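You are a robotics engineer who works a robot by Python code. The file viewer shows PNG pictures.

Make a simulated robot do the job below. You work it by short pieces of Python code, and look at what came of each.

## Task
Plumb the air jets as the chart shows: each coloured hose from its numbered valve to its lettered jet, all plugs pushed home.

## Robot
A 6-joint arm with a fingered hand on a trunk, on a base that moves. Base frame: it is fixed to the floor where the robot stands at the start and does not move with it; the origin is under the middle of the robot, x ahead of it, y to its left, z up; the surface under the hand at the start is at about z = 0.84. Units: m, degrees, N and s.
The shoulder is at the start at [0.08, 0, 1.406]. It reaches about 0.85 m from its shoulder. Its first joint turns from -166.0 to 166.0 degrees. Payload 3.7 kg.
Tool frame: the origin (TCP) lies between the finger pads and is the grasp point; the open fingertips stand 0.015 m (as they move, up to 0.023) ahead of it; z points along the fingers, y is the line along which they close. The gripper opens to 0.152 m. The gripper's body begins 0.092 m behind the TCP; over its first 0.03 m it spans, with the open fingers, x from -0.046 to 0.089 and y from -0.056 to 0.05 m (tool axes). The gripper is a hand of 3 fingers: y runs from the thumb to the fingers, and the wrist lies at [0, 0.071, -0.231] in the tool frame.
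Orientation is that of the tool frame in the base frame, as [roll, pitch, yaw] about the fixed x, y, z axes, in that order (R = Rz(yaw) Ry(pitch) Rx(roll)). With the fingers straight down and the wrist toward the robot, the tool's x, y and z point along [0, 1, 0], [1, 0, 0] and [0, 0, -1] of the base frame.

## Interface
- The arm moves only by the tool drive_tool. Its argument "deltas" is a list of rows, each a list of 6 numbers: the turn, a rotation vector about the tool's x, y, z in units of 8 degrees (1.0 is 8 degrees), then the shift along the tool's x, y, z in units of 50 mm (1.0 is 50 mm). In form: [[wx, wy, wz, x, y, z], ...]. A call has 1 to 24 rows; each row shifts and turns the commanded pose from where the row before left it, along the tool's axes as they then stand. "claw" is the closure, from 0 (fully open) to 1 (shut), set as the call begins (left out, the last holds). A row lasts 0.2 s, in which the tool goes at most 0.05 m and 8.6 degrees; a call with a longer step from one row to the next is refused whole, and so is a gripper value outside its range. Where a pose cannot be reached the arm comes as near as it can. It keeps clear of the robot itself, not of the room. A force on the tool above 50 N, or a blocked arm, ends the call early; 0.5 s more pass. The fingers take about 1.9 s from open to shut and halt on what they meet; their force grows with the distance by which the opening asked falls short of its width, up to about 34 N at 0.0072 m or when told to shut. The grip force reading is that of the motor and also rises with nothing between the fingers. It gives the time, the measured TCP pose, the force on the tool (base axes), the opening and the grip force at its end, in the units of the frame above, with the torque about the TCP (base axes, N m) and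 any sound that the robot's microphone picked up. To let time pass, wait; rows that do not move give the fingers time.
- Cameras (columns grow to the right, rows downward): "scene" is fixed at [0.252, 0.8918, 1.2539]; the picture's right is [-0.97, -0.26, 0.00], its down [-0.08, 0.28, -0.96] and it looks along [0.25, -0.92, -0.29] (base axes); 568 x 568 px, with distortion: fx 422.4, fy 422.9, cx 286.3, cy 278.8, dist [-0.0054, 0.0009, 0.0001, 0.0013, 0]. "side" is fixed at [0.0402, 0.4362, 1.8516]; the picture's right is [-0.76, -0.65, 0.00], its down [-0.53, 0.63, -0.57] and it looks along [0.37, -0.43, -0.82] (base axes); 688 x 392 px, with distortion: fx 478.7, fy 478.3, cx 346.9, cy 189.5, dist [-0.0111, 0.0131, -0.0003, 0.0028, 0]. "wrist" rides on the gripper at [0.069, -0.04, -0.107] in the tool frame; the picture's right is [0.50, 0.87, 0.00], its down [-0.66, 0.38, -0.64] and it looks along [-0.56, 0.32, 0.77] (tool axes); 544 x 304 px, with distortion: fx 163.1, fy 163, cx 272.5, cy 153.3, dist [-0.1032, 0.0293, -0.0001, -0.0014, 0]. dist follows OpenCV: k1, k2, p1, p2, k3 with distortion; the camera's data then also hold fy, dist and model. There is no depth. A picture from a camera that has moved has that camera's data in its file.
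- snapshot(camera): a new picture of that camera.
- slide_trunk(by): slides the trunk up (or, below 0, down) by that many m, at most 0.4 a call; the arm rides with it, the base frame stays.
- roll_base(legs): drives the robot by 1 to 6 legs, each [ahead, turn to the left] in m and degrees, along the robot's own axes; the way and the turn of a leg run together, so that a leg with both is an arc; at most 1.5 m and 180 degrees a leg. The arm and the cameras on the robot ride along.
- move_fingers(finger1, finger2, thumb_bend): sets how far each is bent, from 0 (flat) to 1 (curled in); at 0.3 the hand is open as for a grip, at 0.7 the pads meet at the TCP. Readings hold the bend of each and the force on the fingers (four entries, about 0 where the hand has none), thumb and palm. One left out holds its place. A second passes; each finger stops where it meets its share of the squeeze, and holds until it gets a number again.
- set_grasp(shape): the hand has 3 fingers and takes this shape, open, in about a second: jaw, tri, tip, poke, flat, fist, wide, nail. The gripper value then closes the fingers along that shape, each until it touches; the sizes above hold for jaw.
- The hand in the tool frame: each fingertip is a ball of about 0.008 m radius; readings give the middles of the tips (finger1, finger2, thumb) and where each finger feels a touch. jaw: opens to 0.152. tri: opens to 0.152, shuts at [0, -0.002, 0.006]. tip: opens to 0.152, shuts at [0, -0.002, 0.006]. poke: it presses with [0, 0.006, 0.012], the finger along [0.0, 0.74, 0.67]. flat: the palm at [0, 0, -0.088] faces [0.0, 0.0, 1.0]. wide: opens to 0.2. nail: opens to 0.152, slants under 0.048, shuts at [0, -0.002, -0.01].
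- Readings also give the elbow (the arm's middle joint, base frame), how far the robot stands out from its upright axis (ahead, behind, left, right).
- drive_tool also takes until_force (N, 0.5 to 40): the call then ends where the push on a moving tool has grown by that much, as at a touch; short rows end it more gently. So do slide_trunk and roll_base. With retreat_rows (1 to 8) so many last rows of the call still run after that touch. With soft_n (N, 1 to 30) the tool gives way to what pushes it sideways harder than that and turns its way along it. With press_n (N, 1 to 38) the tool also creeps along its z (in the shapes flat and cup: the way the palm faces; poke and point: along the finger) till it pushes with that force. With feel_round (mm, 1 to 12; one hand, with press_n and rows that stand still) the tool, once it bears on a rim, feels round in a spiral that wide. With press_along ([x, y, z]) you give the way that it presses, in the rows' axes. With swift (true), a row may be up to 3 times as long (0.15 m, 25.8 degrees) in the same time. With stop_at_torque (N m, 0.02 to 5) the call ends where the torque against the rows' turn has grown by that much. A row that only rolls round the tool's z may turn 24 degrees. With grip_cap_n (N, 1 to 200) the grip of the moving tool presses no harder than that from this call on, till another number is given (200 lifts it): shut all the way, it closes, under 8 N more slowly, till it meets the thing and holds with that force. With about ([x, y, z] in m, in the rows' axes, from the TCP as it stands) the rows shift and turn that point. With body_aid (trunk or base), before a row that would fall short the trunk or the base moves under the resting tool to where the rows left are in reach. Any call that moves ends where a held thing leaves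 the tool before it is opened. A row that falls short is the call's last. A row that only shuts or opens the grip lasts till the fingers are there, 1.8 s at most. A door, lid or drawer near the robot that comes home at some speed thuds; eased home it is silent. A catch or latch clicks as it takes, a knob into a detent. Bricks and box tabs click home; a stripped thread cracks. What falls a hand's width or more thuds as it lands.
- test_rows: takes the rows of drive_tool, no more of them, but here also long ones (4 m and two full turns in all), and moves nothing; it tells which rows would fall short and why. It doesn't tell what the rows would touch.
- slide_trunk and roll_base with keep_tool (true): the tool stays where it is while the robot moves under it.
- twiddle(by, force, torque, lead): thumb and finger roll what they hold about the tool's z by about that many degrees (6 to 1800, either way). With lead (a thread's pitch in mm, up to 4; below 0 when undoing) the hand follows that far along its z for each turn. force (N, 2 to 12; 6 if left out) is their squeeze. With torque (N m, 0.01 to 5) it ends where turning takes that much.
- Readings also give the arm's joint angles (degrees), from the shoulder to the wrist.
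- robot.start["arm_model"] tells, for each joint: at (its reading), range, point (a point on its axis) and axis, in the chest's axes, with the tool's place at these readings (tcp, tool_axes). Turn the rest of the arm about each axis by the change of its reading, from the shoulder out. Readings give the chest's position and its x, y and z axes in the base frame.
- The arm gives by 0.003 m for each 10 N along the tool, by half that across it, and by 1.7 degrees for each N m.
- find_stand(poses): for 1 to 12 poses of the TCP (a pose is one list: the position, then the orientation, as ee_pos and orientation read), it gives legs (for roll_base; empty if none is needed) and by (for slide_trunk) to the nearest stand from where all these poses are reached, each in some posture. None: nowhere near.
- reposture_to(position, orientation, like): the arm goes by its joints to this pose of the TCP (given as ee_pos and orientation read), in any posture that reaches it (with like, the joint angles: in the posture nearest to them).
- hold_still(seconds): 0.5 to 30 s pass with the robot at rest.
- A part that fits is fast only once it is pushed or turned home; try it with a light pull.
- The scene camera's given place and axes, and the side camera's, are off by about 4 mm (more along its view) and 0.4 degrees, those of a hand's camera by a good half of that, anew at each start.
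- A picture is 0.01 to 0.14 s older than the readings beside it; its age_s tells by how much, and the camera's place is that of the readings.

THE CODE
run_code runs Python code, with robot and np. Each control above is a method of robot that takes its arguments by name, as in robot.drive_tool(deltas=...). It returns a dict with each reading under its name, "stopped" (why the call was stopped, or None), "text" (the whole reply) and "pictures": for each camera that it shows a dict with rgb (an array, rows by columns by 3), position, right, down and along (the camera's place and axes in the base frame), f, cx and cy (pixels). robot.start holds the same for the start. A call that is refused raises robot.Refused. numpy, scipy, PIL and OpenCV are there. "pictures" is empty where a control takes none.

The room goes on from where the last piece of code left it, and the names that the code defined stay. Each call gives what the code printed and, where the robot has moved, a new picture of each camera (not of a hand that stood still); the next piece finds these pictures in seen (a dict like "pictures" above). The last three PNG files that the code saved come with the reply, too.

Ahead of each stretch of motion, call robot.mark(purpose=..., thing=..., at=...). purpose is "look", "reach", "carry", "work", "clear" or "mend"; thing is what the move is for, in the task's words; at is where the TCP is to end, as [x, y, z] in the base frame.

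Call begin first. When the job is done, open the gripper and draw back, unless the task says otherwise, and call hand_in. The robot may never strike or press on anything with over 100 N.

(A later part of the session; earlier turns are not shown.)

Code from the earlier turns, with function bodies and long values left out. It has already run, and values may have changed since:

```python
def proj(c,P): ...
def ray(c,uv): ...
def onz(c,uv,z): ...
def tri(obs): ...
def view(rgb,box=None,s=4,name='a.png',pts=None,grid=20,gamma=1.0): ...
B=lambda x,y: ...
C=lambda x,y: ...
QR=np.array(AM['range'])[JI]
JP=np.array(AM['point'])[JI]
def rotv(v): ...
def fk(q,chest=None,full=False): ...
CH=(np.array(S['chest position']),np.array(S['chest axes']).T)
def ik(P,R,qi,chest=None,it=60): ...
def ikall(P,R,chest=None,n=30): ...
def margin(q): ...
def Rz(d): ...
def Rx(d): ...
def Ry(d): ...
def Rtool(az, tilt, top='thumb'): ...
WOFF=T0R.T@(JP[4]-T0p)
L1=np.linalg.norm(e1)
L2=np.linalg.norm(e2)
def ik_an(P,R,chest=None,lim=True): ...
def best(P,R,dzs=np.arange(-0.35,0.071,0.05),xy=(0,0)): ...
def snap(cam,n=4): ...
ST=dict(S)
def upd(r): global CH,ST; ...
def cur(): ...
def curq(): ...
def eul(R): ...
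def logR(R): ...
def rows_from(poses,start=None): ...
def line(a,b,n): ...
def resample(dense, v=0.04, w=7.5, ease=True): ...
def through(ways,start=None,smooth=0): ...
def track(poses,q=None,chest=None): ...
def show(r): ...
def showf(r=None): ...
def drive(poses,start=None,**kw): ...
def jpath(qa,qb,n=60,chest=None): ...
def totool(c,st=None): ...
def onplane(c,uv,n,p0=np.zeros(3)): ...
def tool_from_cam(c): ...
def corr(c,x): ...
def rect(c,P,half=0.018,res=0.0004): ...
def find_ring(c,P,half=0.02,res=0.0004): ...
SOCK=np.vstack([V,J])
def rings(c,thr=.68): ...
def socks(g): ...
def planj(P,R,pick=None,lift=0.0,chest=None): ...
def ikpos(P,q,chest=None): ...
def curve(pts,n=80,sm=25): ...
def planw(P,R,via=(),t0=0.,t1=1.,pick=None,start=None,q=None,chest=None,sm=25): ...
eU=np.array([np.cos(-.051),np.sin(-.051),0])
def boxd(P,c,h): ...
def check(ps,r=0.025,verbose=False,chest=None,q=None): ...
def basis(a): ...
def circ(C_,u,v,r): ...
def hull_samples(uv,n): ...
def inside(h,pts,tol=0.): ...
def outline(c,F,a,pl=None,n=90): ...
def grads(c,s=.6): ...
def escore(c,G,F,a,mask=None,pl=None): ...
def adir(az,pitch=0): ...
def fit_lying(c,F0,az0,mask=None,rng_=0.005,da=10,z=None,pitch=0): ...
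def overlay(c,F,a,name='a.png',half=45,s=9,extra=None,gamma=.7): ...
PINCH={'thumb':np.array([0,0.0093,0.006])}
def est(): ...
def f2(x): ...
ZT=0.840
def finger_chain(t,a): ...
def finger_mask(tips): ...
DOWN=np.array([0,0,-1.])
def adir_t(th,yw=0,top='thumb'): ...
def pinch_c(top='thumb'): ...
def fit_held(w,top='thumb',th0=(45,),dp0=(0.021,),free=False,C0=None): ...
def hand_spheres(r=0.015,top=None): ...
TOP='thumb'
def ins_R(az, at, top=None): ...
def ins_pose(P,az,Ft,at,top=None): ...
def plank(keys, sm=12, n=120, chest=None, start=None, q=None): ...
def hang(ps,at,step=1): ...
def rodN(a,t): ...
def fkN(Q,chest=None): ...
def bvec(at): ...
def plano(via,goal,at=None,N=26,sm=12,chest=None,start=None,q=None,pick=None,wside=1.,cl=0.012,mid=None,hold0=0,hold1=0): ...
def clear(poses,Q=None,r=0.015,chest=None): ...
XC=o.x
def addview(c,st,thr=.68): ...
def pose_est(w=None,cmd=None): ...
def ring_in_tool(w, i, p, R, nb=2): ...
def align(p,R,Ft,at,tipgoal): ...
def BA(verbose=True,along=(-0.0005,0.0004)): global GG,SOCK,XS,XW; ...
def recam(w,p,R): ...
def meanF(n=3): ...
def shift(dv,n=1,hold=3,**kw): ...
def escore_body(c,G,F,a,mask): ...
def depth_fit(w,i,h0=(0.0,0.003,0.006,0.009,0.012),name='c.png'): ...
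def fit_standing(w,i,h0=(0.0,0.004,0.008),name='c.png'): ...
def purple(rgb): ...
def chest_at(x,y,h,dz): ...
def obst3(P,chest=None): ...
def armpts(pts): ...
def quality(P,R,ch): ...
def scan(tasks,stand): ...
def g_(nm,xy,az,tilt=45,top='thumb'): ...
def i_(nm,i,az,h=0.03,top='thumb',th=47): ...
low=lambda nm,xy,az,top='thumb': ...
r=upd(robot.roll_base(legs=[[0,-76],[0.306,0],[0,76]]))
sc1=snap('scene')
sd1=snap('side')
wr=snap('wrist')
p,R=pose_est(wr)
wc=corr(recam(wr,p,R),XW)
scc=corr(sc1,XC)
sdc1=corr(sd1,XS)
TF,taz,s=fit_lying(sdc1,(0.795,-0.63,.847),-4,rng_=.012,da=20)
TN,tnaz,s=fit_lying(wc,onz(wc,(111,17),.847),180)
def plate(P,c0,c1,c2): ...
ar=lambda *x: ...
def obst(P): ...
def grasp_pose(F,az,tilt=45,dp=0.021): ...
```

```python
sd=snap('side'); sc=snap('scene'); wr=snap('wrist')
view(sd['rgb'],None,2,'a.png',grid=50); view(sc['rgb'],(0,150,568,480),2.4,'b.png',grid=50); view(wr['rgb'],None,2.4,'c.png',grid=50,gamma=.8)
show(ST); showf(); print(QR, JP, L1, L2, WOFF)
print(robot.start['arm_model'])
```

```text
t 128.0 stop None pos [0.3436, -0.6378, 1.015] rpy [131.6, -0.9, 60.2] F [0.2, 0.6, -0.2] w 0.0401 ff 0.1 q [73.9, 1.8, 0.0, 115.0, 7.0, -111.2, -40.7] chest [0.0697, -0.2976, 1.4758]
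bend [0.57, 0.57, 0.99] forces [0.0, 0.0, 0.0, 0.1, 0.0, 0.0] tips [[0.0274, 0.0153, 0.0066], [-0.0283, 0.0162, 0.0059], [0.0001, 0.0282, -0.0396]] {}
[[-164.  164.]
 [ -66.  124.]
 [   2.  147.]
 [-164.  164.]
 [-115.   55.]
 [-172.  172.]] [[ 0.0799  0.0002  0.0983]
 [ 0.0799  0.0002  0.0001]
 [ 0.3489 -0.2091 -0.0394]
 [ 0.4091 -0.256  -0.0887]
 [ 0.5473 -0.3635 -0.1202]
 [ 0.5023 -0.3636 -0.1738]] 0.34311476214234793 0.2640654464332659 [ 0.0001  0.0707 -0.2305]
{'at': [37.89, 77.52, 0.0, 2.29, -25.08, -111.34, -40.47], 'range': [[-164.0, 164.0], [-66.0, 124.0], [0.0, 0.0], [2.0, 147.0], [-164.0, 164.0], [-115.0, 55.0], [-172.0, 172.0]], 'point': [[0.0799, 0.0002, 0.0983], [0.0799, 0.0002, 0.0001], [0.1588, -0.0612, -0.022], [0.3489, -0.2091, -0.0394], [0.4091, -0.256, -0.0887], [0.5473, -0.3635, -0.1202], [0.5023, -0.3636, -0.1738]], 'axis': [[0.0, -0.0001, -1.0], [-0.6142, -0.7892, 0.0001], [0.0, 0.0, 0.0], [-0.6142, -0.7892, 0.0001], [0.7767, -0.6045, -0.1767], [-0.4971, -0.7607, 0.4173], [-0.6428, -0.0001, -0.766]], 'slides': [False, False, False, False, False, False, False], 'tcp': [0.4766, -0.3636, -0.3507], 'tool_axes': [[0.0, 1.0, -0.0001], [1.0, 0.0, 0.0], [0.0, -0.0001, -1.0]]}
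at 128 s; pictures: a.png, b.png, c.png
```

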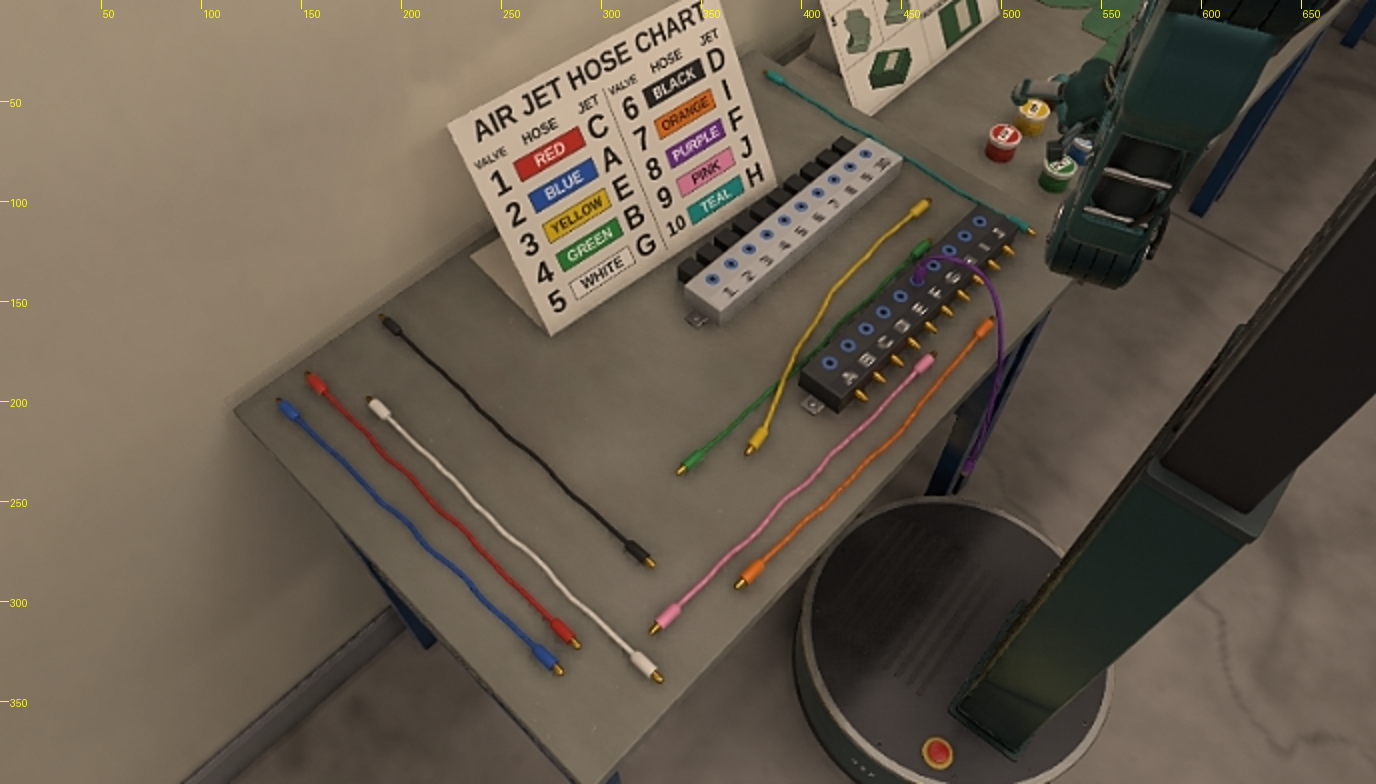

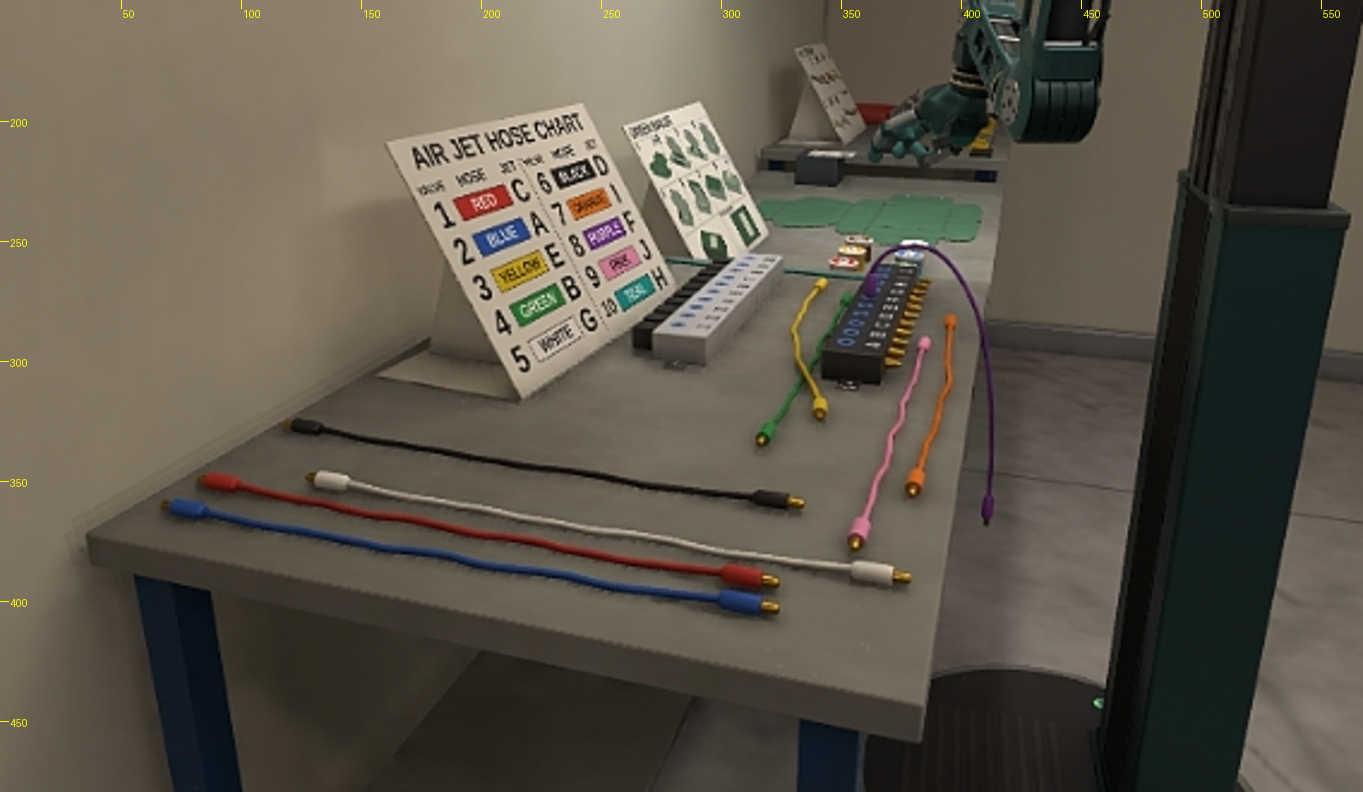

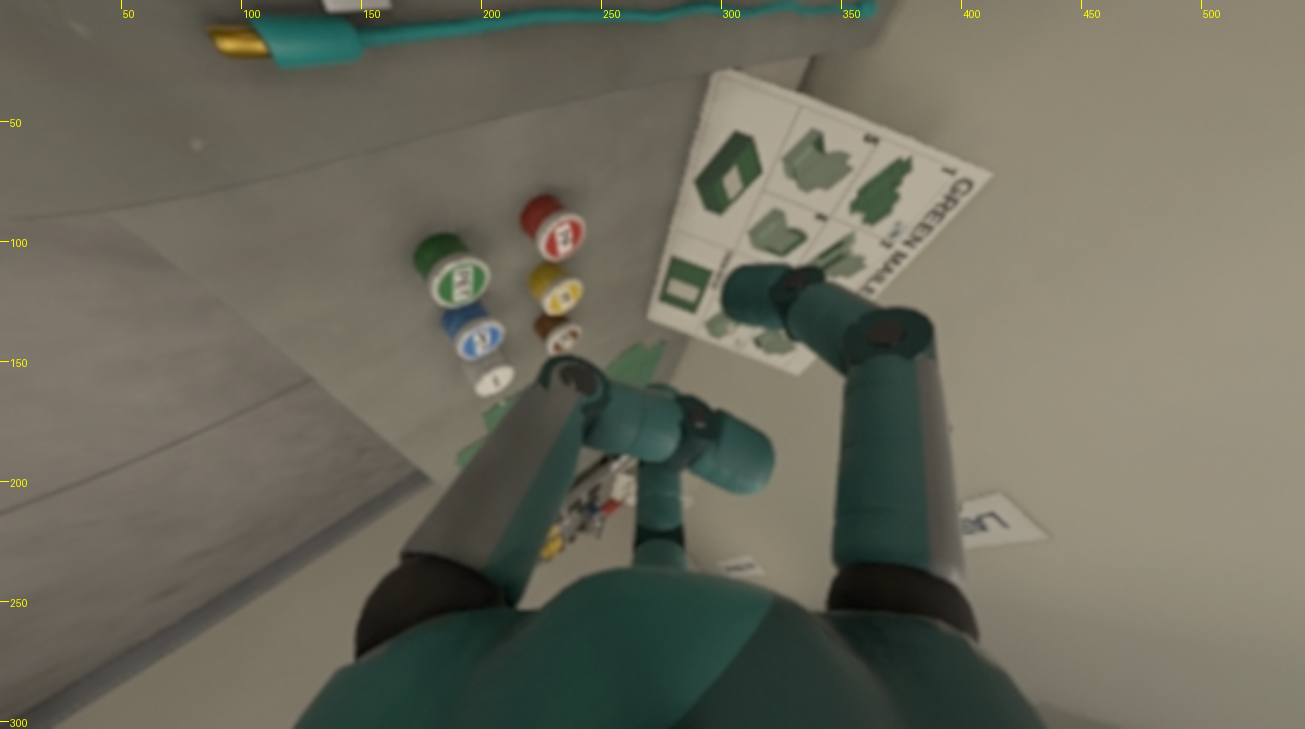

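```python
cs=corr(sd,XS); cc=corr(sc,XC); cw=corr(wr,XW)
pts=np.array([[.63,-.696,.79],[.615,-1.11,.79],[.787,-.696,1.042],[.772,-1.11,1.042]])
view(sd['rgb'],(370,0,520,80),8,'a.png',pts=proj(cs,pts),grid=10); view(sc['rgb'],(245,180,335,270),10,'b.png',pts=proj(cc,pts),grid=10); view(wr['rgb'],(250,10,430,170),6,'c.png',pts=proj(cw,pts),grid=10)
print(proj(cs,pts),proj(cc,pts),proj(cw,pts))
for tl in (46,50,53):
  for dz in (-.10,-.13,-.15,-.18):
    P,R=grasp_pose(TF,taz,tl); ch=chest_at(CH[0][0],CH[0][1],.7,dz); m,q,d=quality(P,R,ch)
    print(tl,dz,np.round(m),None if q is None else np.round(q), clear([(P,R)],[q] if q is not None else None,0.018,ch) if q is not None else '')
```

```text
[[432.306   61.5618]
 [500.8494   5.3413]
 [401.1914 -28.455 ]
 [479.6186 -80.1645]] [[297.7466 267.3841]
 [320.552  245.3111]
 [259.2617 202.4589]
 [289.6299 192.0834]] [[296.8099  30.6582]
 [269.8232 133.8909]
 [414.1597  71.667 ]
 [333.4304 155.0422]]
46 -0.1 -99 None 
46 -0.13 11.0 [  40.   45.   31.  -79.   37. -107.] {'table': (-0.0026, 0, 0), 'table2': (0.0474, 0, 1), 'valve': (0.0524, 0, 15), 'chart2': (0.0064, 0, 13)}
46 -0.15 21.0 [ 40.  43.  41.  91. -36.  85.] {'table': (-0.0026, 0, 0), 'table2': (0.0474, 0, 1), 'valve': (0.0524, 0, 15), 'chart2': (0.0064, 0, 13)}
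46 -0.18 16.0 [ 40.  41.  51. -99.  37. -81.] {'table': (-0.0026, 0, 0), 'table2': (0.0474, 0, 1), 'valve': (0.0451, 0, 18), 'jet': (0.0465, 0, 17), 'chart2': (0.0064, 0, 13), 'plugs': (0.0312, 0, 16)}
50 -0.1 -99 None 
50 -0.13 7.0 [  40.   46.   27.  -69.   40. -117.] {'table': (-0.0028, 0, 1), 'table2': (0.0465, 0, 1), 'valve': (0.0387, 0, 15), 'chart2': (0.0112, 0, 13)}
50 -0.15 19.0 [ 40.  42.  39. 101. -38.  76.] {'table': (-0.0028, 0, 1), 'table2': (0.0465, 0, 1), 'valve': (0.0387, 0, 15), 'chart2': (0.0112, 0, 13)}
50 -0.18 13.0 [ 40.  40.  50. -90.  37. -90.] {'table': (-0.0028, 0, 1), 'table2': (0.0465, 0, 1), 'valve': (0.0354, 0, 18), 'jet': (0.0356, 0, 17), 'chart2': (0.0112, 0, 13), 'plugs': (0.0267, 0, 16)}
53 -0.1 -99 None 
53 -0.13 1.0 [  41.   47.   21.  -61.   44. -126.] {'table': (-0.0035, 0, 1), 'table2': (0.0459, 0, 1), 'valve': (0.0285, 0, 15), 'chart2': (0.0145, 0, 13)}
53 -0.15 14.0 [ 41.  42.  37. 109. -40.  68.] {'table': (-0.0035, 0, 1), 'table2': (0.0459, 0, 1), 'valve': (0.0285, 0, 15), 'jet': (0.0558, 0, 17), 'chart2': (0.0145, 0, 13)}
53 -0.18 12.0 [ 41.  39.  49. -82.  38. -97.] {'table': (-0.0035, 0, 1), 'table2': (0.0459, 0, 1), 'valve': (0.0285, 0, 15), 'jet': (0.0286, 0, 17), 'chart2': (0.0145, 0, 13), 'plugs': (0.0247, 0, 16)}
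at 128 s; pictures: a.png, b.png, c.png
```

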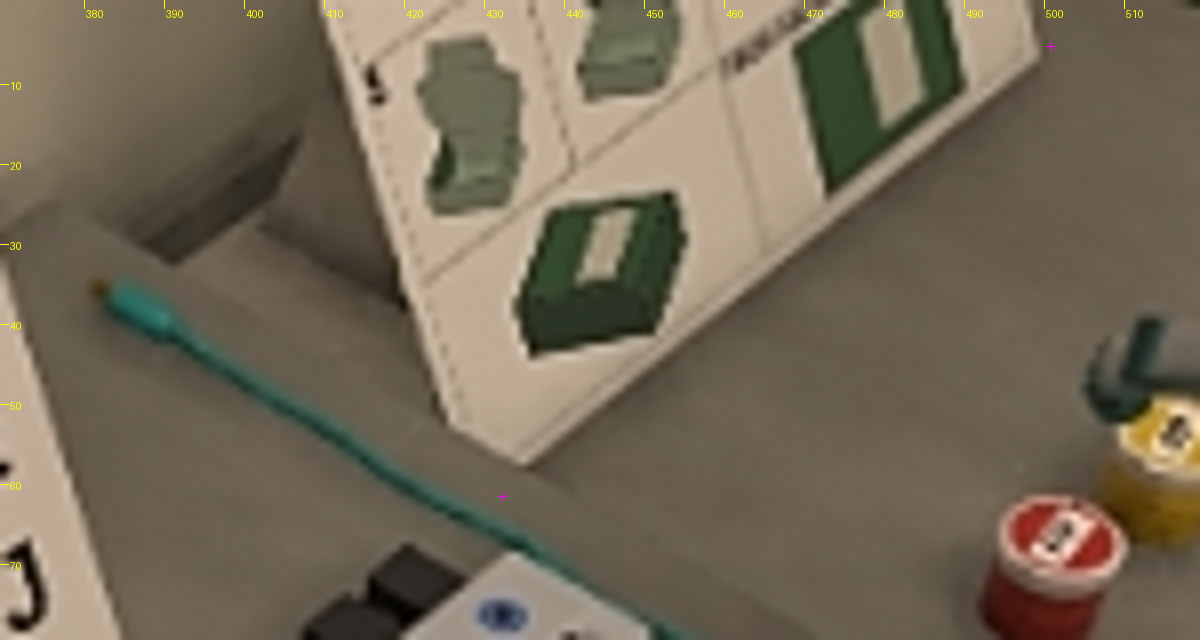

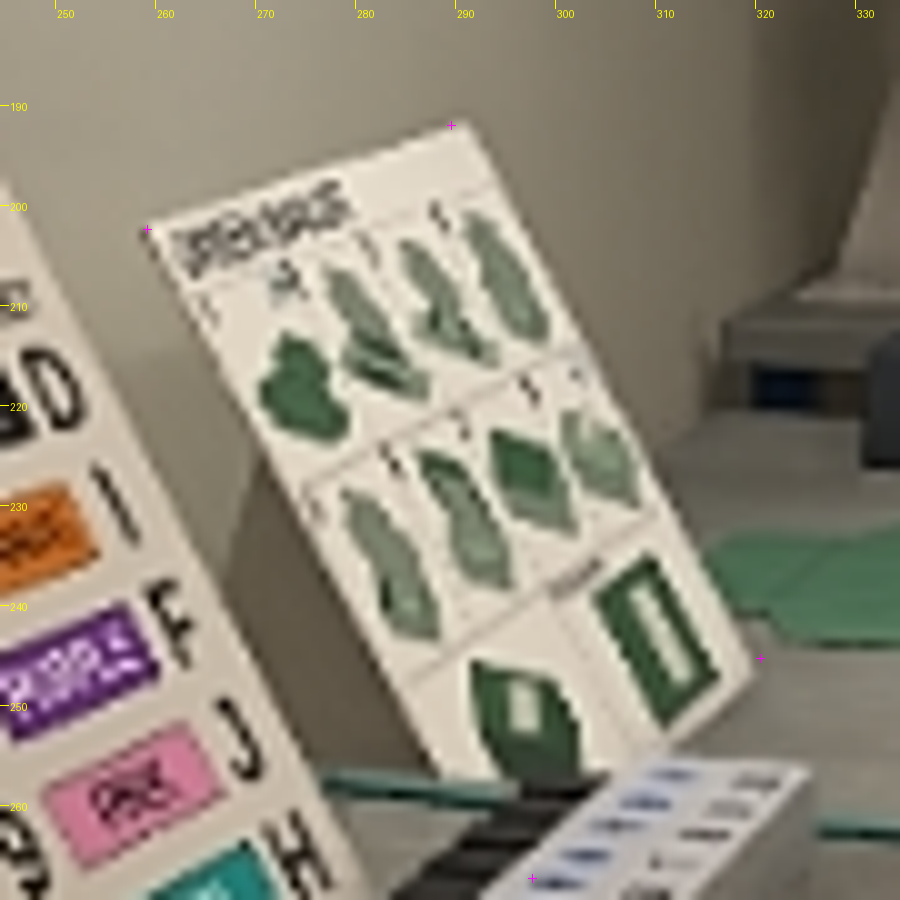

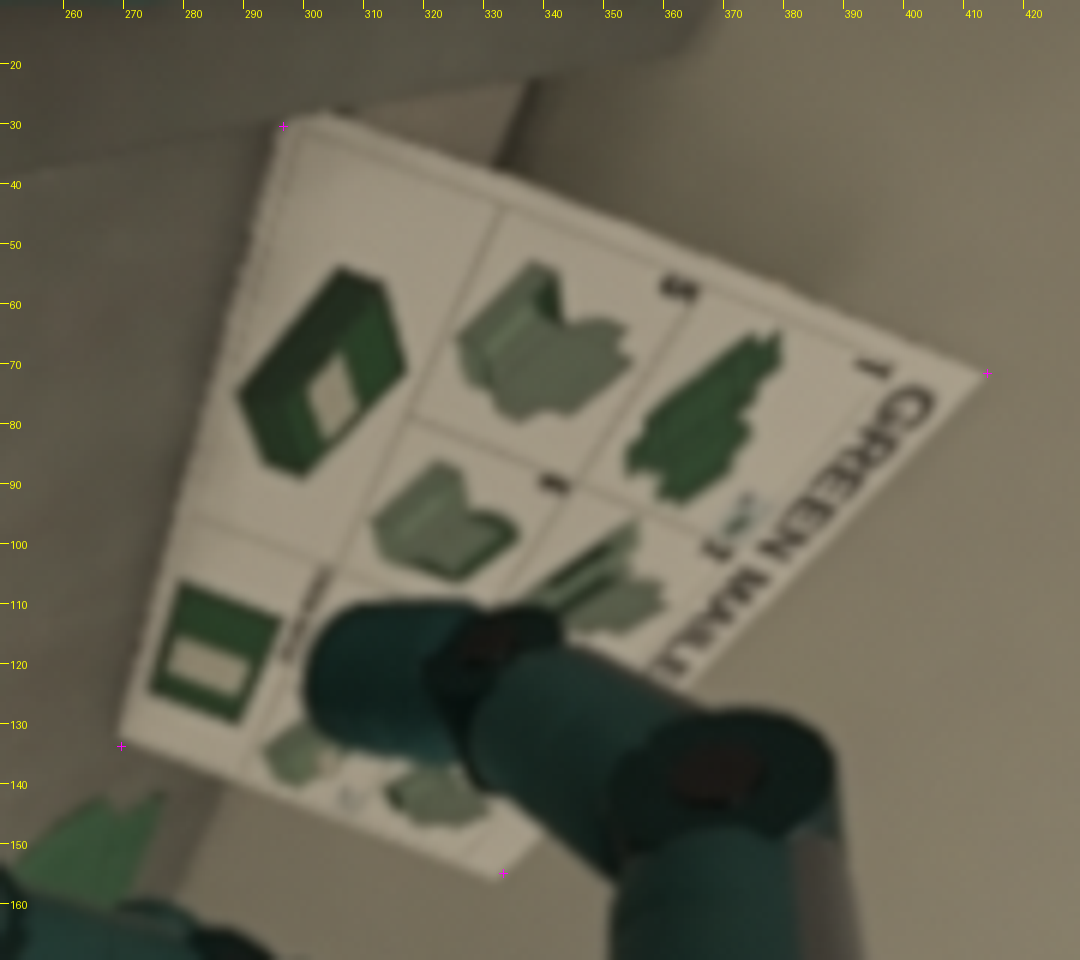

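```python
print('table edge',onz(cs,(391,32.3),.84),onz(cs,(423,52.5),.84),onz(cs,(377,24.5),.84))
Pg,Rg=grasp_pose(TF,taz-2,51); Ph=Pg-Rg[:,2]*.02+[0,0,.018]
DT=-0.225
s=ik_an(Ph-[0,0,DT],Rg); print(np.round(s))
d=planw(Ph-[0,0,DT],Rg,pick=int(np.argmin([x[4] for x in s]))); ps=resample(d,.045,8); check(ps,0.02,True)
st=(CH[0][0],CH[0][1],.7)
scan([i_('H %d'%a,17,a) for a in (-60,-40,-20,0,20,40)],st)
```

```text
table edge [ 0.7874 -0.6731  0.84  ] [ 0.649  -0.6586  0.84  ] [ 0.8479 -0.6755  0.84  ]
[[ 41.  35.  60. -95.  35. -83.]
 [ 41.  35.  60.  85. -35.  97.]]
[[   0.3564   -0.6375    1.0181   73.        1.      115.        9.     -108.      -36.    ]
 [   0.3811   -0.637     1.0242   70.       -1.      115.       14.     -104.      -28.    ]
 [   0.4048   -0.6366    1.0299   68.       -1.      114.       19.      -99.      -20.    ]
 [   0.4274   -0.6361    1.0354   66.       -1.      113.       23.      -95.      -12.    ]
 [   0.4489   -0.6357    1.0407   63.       -1.      111.       27.      -91.       -5.    ]
 [   0.4696   -0.6353    1.0457   61.       -0.      110.       31.      -87.        2.    ]
 [   0.4895   -0.6349    1.0506   59.        1.      108.       35.      -84.        9.    ]
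 [   0.5087   -0.6345    1.0553   56.        2.      106.       39.      -80.       16.    ]
 [   0.5272   -0.6341    1.0598   54.        3.      104.       43.      -77.       22.    ]
 [   0.5451   -0.6338    1.0641   53.        5.      102.       46.      -73.       28.    ]
 [   0.5624   -0.6334    1.0684   51.        7.       99.       49.      -70.       34.    ]
 [   0.5793   -0.6331    1.0725   49.        8.       97.       53.      -67.       40.    ]
 [   0.5957   -0.6327    1.0765   48.       10.       95.       56.      -64.       45.    ]
 [   0.6116   -0.6324    1.0804   47.       12.       92.       59.      -61.       51.    ]
 [   0.6272   -0.6321    1.0842   46.       14.       90.       62.      -58.       56.    ]
 [   0.6425   -0.6318    1.0879   45.       17.       87.       65.      -55.       61.    ]
 [   0.6573   -0.6315    1.0915   44.       19.       84.       68.      -52.       66.    ]
 [   0.6719   -0.6312    1.0951   43.       21.       81.       71.      -49.       71.    ]
 [   0.6862   -0.6309    1.0985   43.       23.       78.       73.      -47.       76.    ]
 [   0.7001   -0.6306    1.1019   42.       26.       74.       76.      -44.       81.    ]
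 [   0.7138   -0.6304    1.1053   42.       28.       70.       79.      -42.       85.    ]
 [   0.7272   -0.6301    1.1085   41.       31.       66.       81.      -39.       90.    ]
 [   0.7403   -0.6298    1.1117   41.       34.       62.       84.      -37.       94.    ]
 [   0.7467   -0.6297    1.1133   41.       35.       60.       85.      -35.       97.    ]]
rows 24 joint margin 6.5 max step 8.5 q3min 60.0 {}
  H -60                  dz +0.02..+0.06 best 5 at +0.06 [  47.   14.   83.    2. -104. -166.]
  H -40                  -- -99 
  H -20                  dz +0.02..+0.06 best 6 at +0.06 [  35.   14.   83.   -2. -104.  166.]
  H 0                    dz +0.02..+0.06 best 10 at +0.06 [  29.   11.   87.   -3. -104.  151.]
  H 20                   dz +0.02..+0.06 best 10 at +0.06 [  23.    7.   92.   -5. -105.  137.]
  H 40                   dz +0.02..+0.06 best 10 at +0.06 [  18.    2.   99.   -6. -104.  121.]
at 128 s; pictures: none, as the robot has not moved
```

```python
robot.mark(purpose='reach',thing='teal hose, far plug',at=[float(x) for x in Pg])
drive(ps)
r=upd(robot.slide_trunk(by=DT)); show(r)
r=upd(robot.move_fingers(finger1=.645,finger2=.645)); showf()
w=snap('wrist'); p,R=pose_est(w); cw=corr(recam(w,p,R),XW); mk=finger_mask(ST['fingertips'])
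F,az,s_=fit_lying(cw,TF,taz,mk,0.009,10); print(F,az,s_, TF)
overlay(cw,F,adir(az),'a.png'); view(w['rgb'],None,2.4,'b.png',grid=50,gamma=.8)
```

```text
t 133.3 stop None pos [0.746, -0.6302, 1.1144] rpy [-129.0, 0.1, -94.9] F [0.3, -0.8, 0.2] w 0.0403 ff 0.1 q [40.5, 35.4, 0.0, 59.7, 84.4, -35.4, 97.6] chest [0.0696, -0.2973, 1.4758]
t 136.5 stop None pos [0.7477, -0.6303, 0.8916] rpy [-128.9, 0.0, -95.0] F [0.0, -0.5, -0.2] w 0.0399 ff 0.1 q [40.5, 35.4, 0.0, 59.8, 84.4, -35.4, 97.6] chest [0.0698, -0.2973, 1.2503]
bend [0.64, 0.64, 1.0] forces [0.0, 0.0, 0.0, 0.1, 0.1, 0.0] tips [[0.0171, 0.0105, 0.0062], [-0.017, 0.0092, 0.0056], [0.0001, 0.0282, -0.0396]] {}
[ 0.7894 -0.6337  0.847 ] -3.0504825458941225 0.5298381221869023 [ 0.7841 -0.6328  0.847 ]
at 137 s; pictures: scene, wrist, side, a.png, b.png
```

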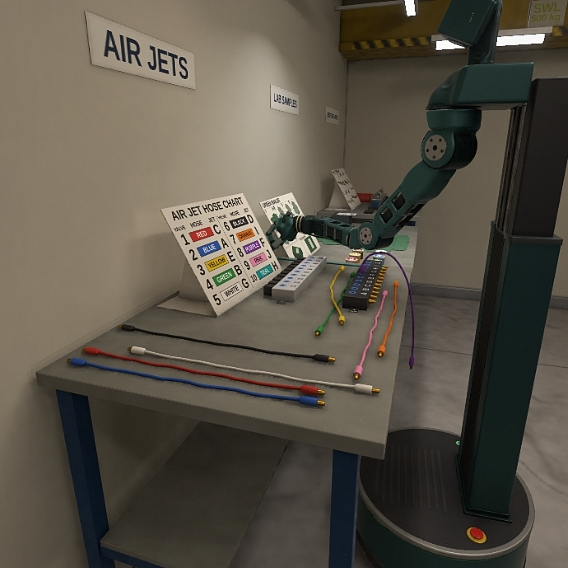

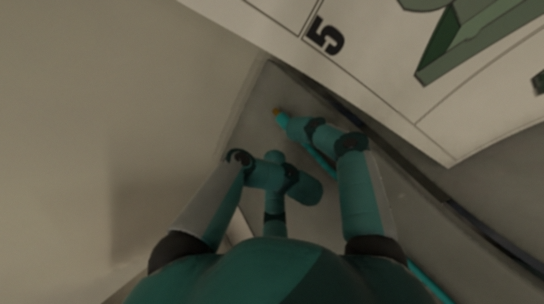

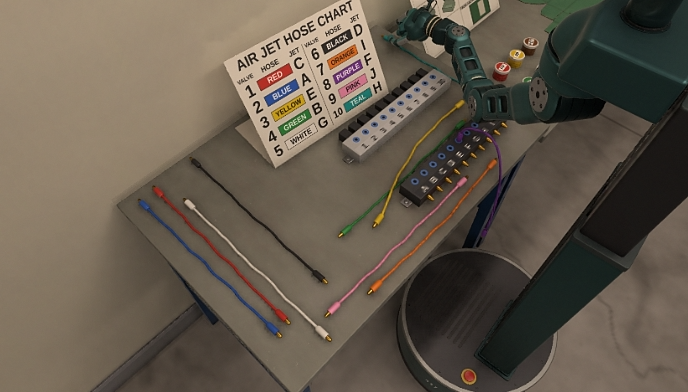

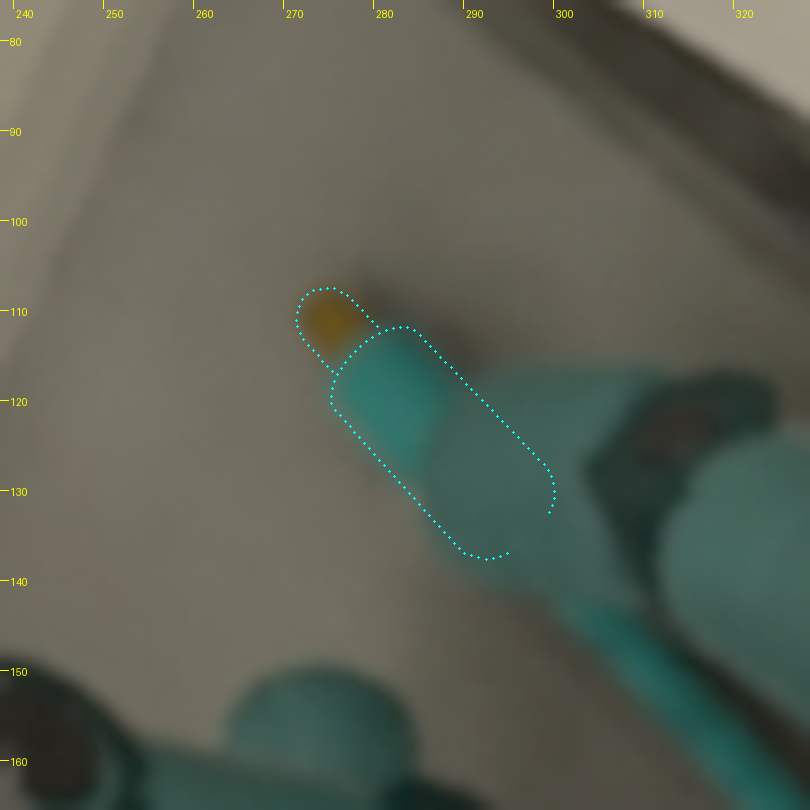

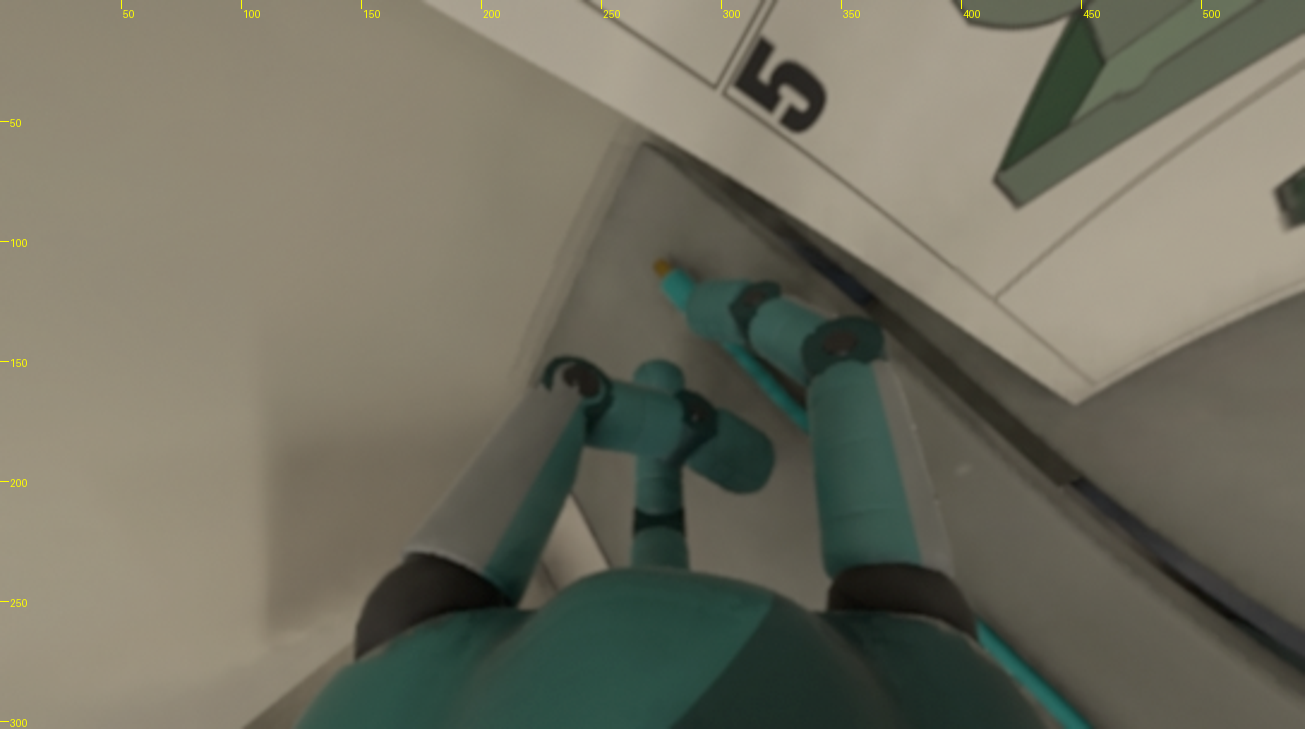

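```python
sd=snap('side'); sc=snap('scene'); cs=corr(sd,XS); cc=corr(sc,XC)
e=np.array([.63,-.696,.79])+np.linspace(0,.75,12)[:,None]*np.array([.157,0,.252])
view(w['rgb'],None,2,'a.png',pts=proj(cw,e),grid=50)
box=np.array([[x,y,z] for x in (.089,.055) for y in (-.056,-.025) for z in (-.092,-.122)])
view(sd['rgb'],(370,0,500,90),8,'b.png',pts=proj(cs,box@R.T+p),grid=10,gamma=.7); view(sc['rgb'],(255,190,345,270),10,'c.png',pts=proj(cc,box@R.T+p),grid=10,gamma=.7)
TF=F; taz=az
for tl,da in ((51,-2),(53,-4),(54,-5)):
    Pg,Rg=grasp_pose(TF,taz+da,tl); print(Pg, np.round(obst(box@Rg.T+Pg)['chart2'],4), clear([(Pg,Rg)],None,.018), np.round(track([(Pg,Rg)])))
```

```text
[ 0.7675 -0.6318  0.8577] [0.0093 0.0391 0.0131 0.0429 0.0179 0.0414 0.0207 0.0453] {'table': (-0.003, 0, 1), 'table2': (0.0466, 0, 1), 'valve': (0.0312, 0, 15), 'jet': (0.0536, 0, 17), 'chart2': (0.0102, 0, 13), 'plugs': (0.0491, 0, 16)} [[ 39.  41.  42. 102. -35.  76.]]
[ 0.7673 -0.6309  0.8577] [0.0144 0.0442 0.0171 0.0469 0.0221 0.0466 0.025  0.0497] {'table': (-0.0035, 0, 1), 'table2': (0.0467, 0, 1), 'valve': (0.0206, 0, 15), 'jet': (0.0449, 0, 17), 'chart2': (0.0145, 0, 13), 'plugs': (0.0396, 0, 16)} [[ 39.  39.  43. 107. -33.  71.]]
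[ 0.7671 -0.6305  0.8576] [0.0169 0.0467 0.019  0.0488 0.0243 0.0492 0.0271 0.0519] {'table': (-0.0037, 0, 1), 'table2': (0.0467, 0, 1), 'valve': (0.0154, 0, 15), 'jet': (0.0409, 0, 17), 'chart2': (0.0167, 0, 13), 'plugs': (0.0354, 0, 16)} [[ 38.  38.  44. 110. -32.  69.]]
at 137 s; pictures: a.png, b.png, c.png
```

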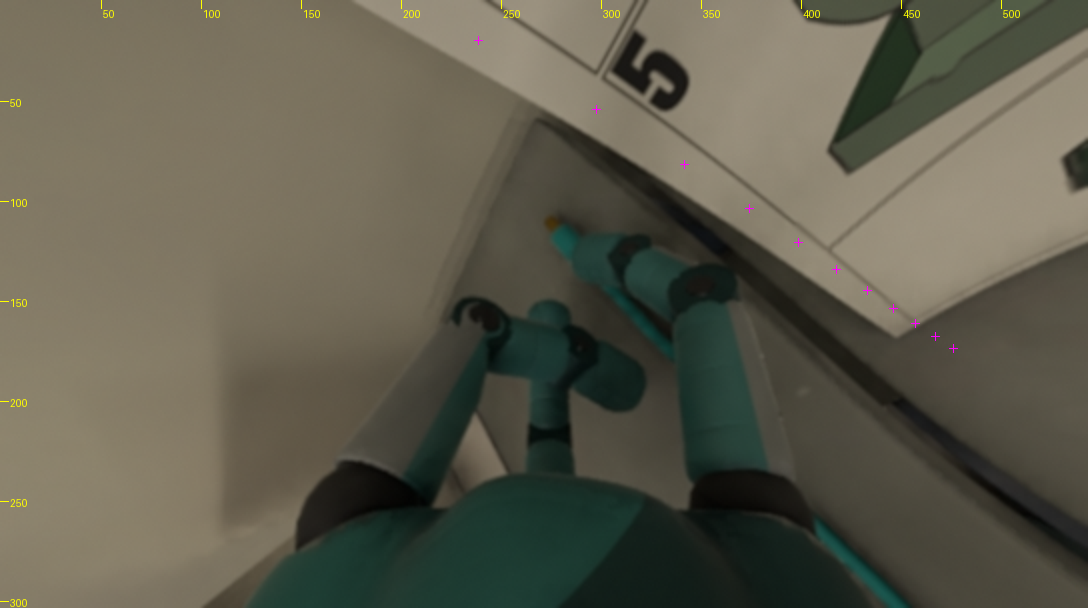

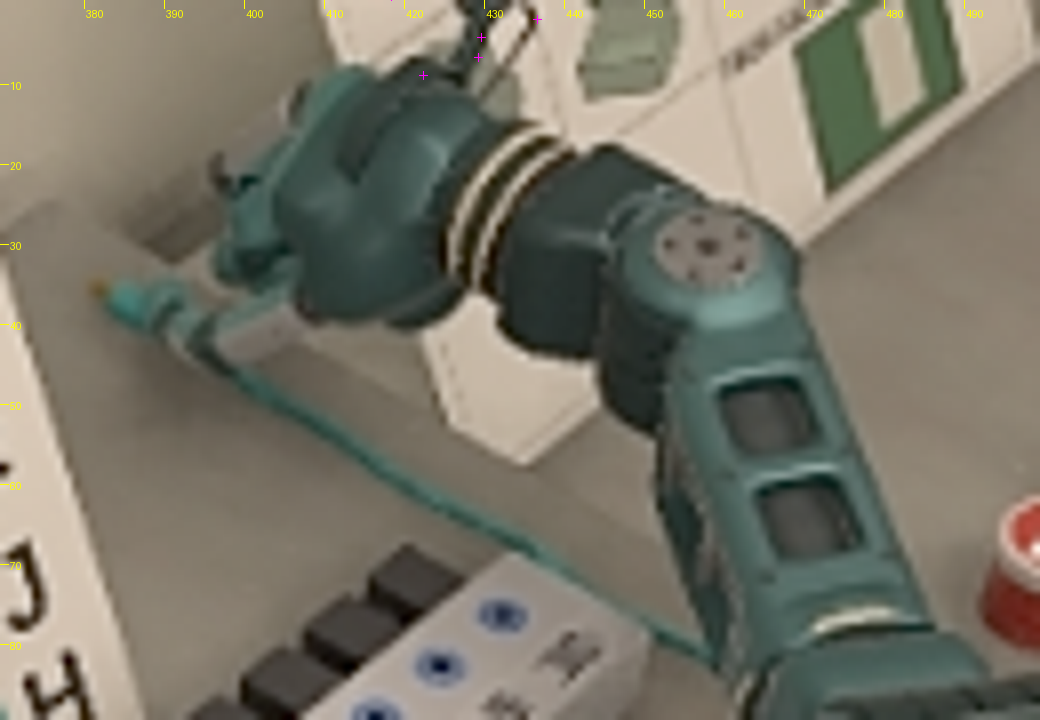

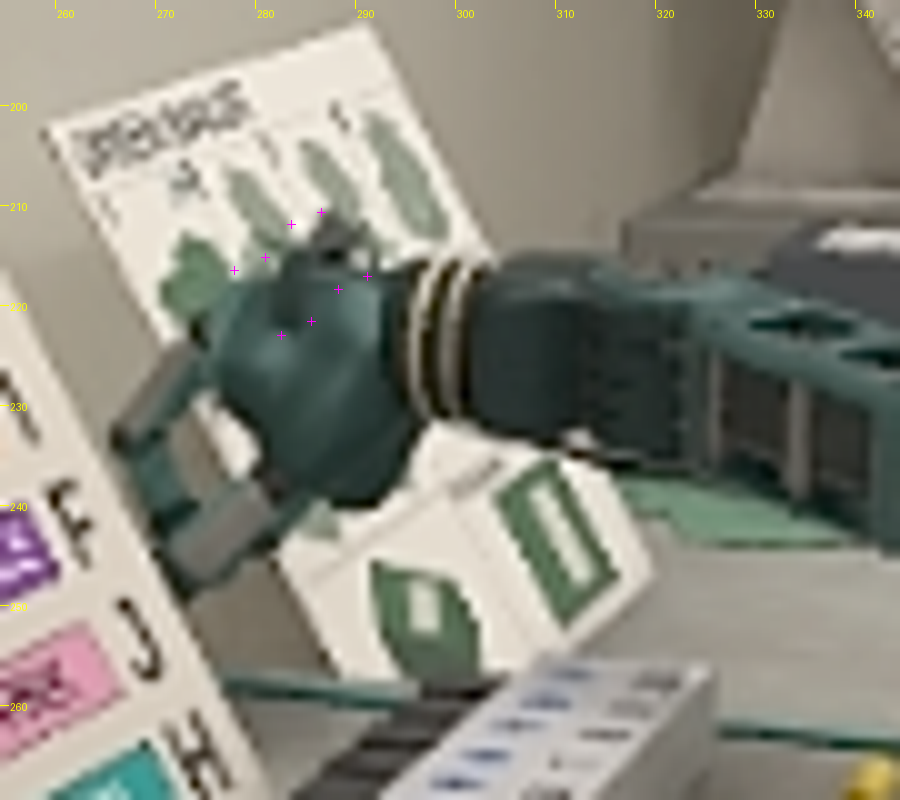

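```python
c0=corr(wr,XW); n0=np.cross(ray(c0,(304,28)),ray(c0,(414,71.5)))
E=[]
for uv in ((175,0),(268,55),(360,112),(447,168)):
    d=ray(cw,uv); t=((c0['position']-cw['position'])@n0)/(d@n0); E.append(cw['position']+d*t)
print(np.array(E))
```

```text
[[ 0.7448 -0.6928  0.9757]
 [ 0.7297 -0.6915  0.9531]
 [ 0.7064 -0.6902  0.9147]
 [ 0.6488 -0.6883  0.8112]]
at 137 s; pictures: none, as the robot has not moved
```

```python
Pg,Rg=grasp_pose(TF,taz-3.5,52.5); print(Pg)
ps=resample(through([(Pg+[-.002,0,.015],Rg),(Pg+[0,0,.005],Rg)],start=(p,R),smooth=4),.012,3)
drive(ps,start=(p,R),until_force=4)
p,R=cur()
r=upd(robot.drive_tool(deltas=[[0]*6]*4,press_n=4,press_along=[float(x) for x in R.T@DOWN])); show(r); showf(); print(r['wrist_torque'])
w=snap('wrist'); p,R=pose_est(w); cw=corr(recam(w,p,R),XW); mk=finger_mask(ST['fingertips'])
F,az,s_=fit_lying(cw,TF,taz,mk,0.004,10); print(F,az,s_, TF)
print('pinch',p+R@pinch_c(),'plug pinch pt',F-adir(az)*.021)
overlay(cw,F,adir(az),'a.png')
```

```text
[ 0.7673 -0.6312  0.8577]
t 139.2 stop None pos [0.7659, -0.6309, 0.8613] rpy [-127.4, 0.1, -96.2] F [0.8, 1.0, -0.4] w 0.0378 ff 0.1 q [38.7, 38.9, 0.0, 45.4, 103.8, -33.0, 75.4] chest [0.0701, -0.2974, 1.2502]
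t 140.5 stop None pos [0.7667, -0.6302, 0.8601] rpy [-127.2, 0.0, -96.2] F [0.8, 0.2, 3.9] w 0.0371 ff 2.3 q [38.8, 39.5, 0.0, 43.6, 105.7, -33.4, 73.1] chest [0.0695, -0.297, 1.2502]
bend [0.65, 0.65, 0.99] forces [2.2, 1.7, 0.1, 0.1, 0.0, 0.1] tips [[0.0171, 0.0103, 0.0054], [-0.0166, 0.0107, 0.0049], [0.0001, 0.0282, -0.0396]] {'touch': [[0.0191, 0.0171, 0.0111], [-0.0193, 0.0166, 0.0109], None]}
[-0.01, -0.03, 0.0]
[ 0.7889 -0.6342  0.847 ] -4.0498462435312295 0.5603047748485631 [ 0.7894 -0.6337  0.847 ]
pinch [ 0.7641 -0.6312  0.8484] plug pinch pt [ 0.768  -0.6327  0.847 ]
at 140 s; pictures: scene, wrist, side, a.png
```

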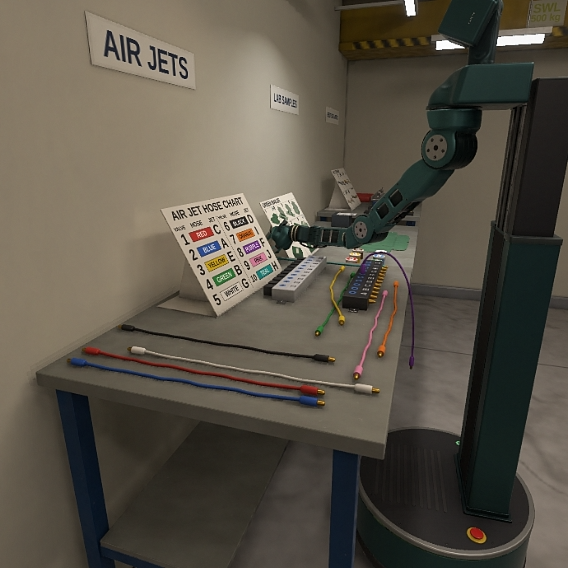

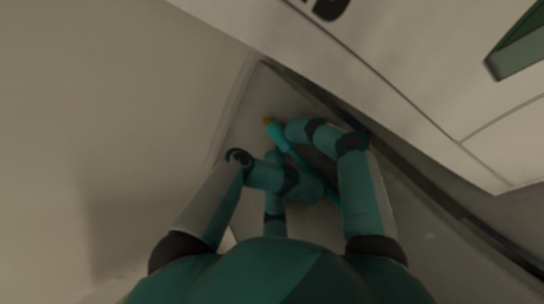

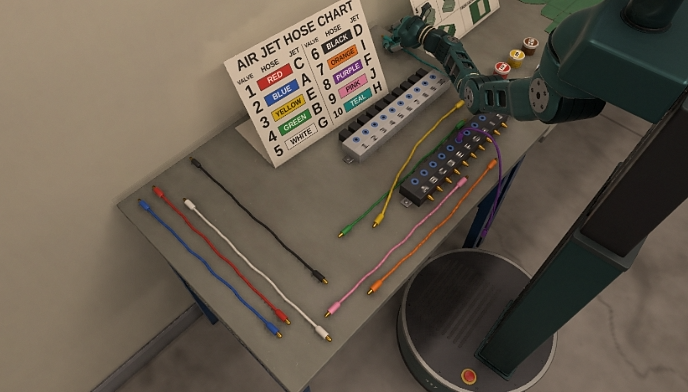

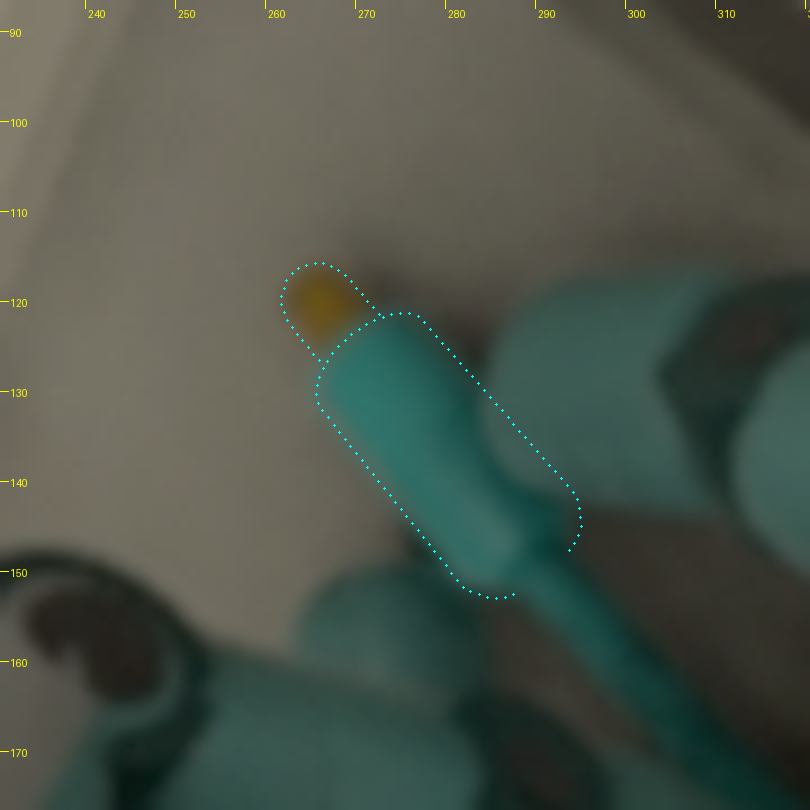

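```python
r=upd(robot.move_fingers(finger1=1.0,finger2=1.0)); show(r); showf()
w=snap('wrist'); Ft,at,x,s_,c=fit_held(w,th0=(50,)); print(Ft,at,x,s_); overlay(c,Ft,at,'a.png')
```

```text
t 141.4 stop None pos [0.7656, -0.6319, 0.858] rpy [-127.4, 0.1, -96.3] F [-0.4, 0.2, 1.5] w 0.0363 ff 8.7 q [38.8, 39.4, 0.0, 43.5, 105.7, -33.4, 73.1] chest [0.0695, -0.2972, 1.2502]
bend [0.67, 0.67, 1.0] forces [8.9, 9.1, 0.0, 0.1, 0.0, 0.0] tips [[0.012, 0.0066, 0.0048], [-0.0126, 0.007, 0.0048], [0.0001, 0.0282, -0.0396]] {'touch': [[0.0077, 0.0085, 0.0061], [-0.0074, 0.0076, 0.0057], None]}
[-0.0012 -0.0052  0.0257] [-0.0426 -0.5346  0.844 ] [32.3523 24.1075 -1.0108 -2.4413  0.0781] 0.5153226109828584
at 142 s; pictures: scene, wrist, side, a.png
```

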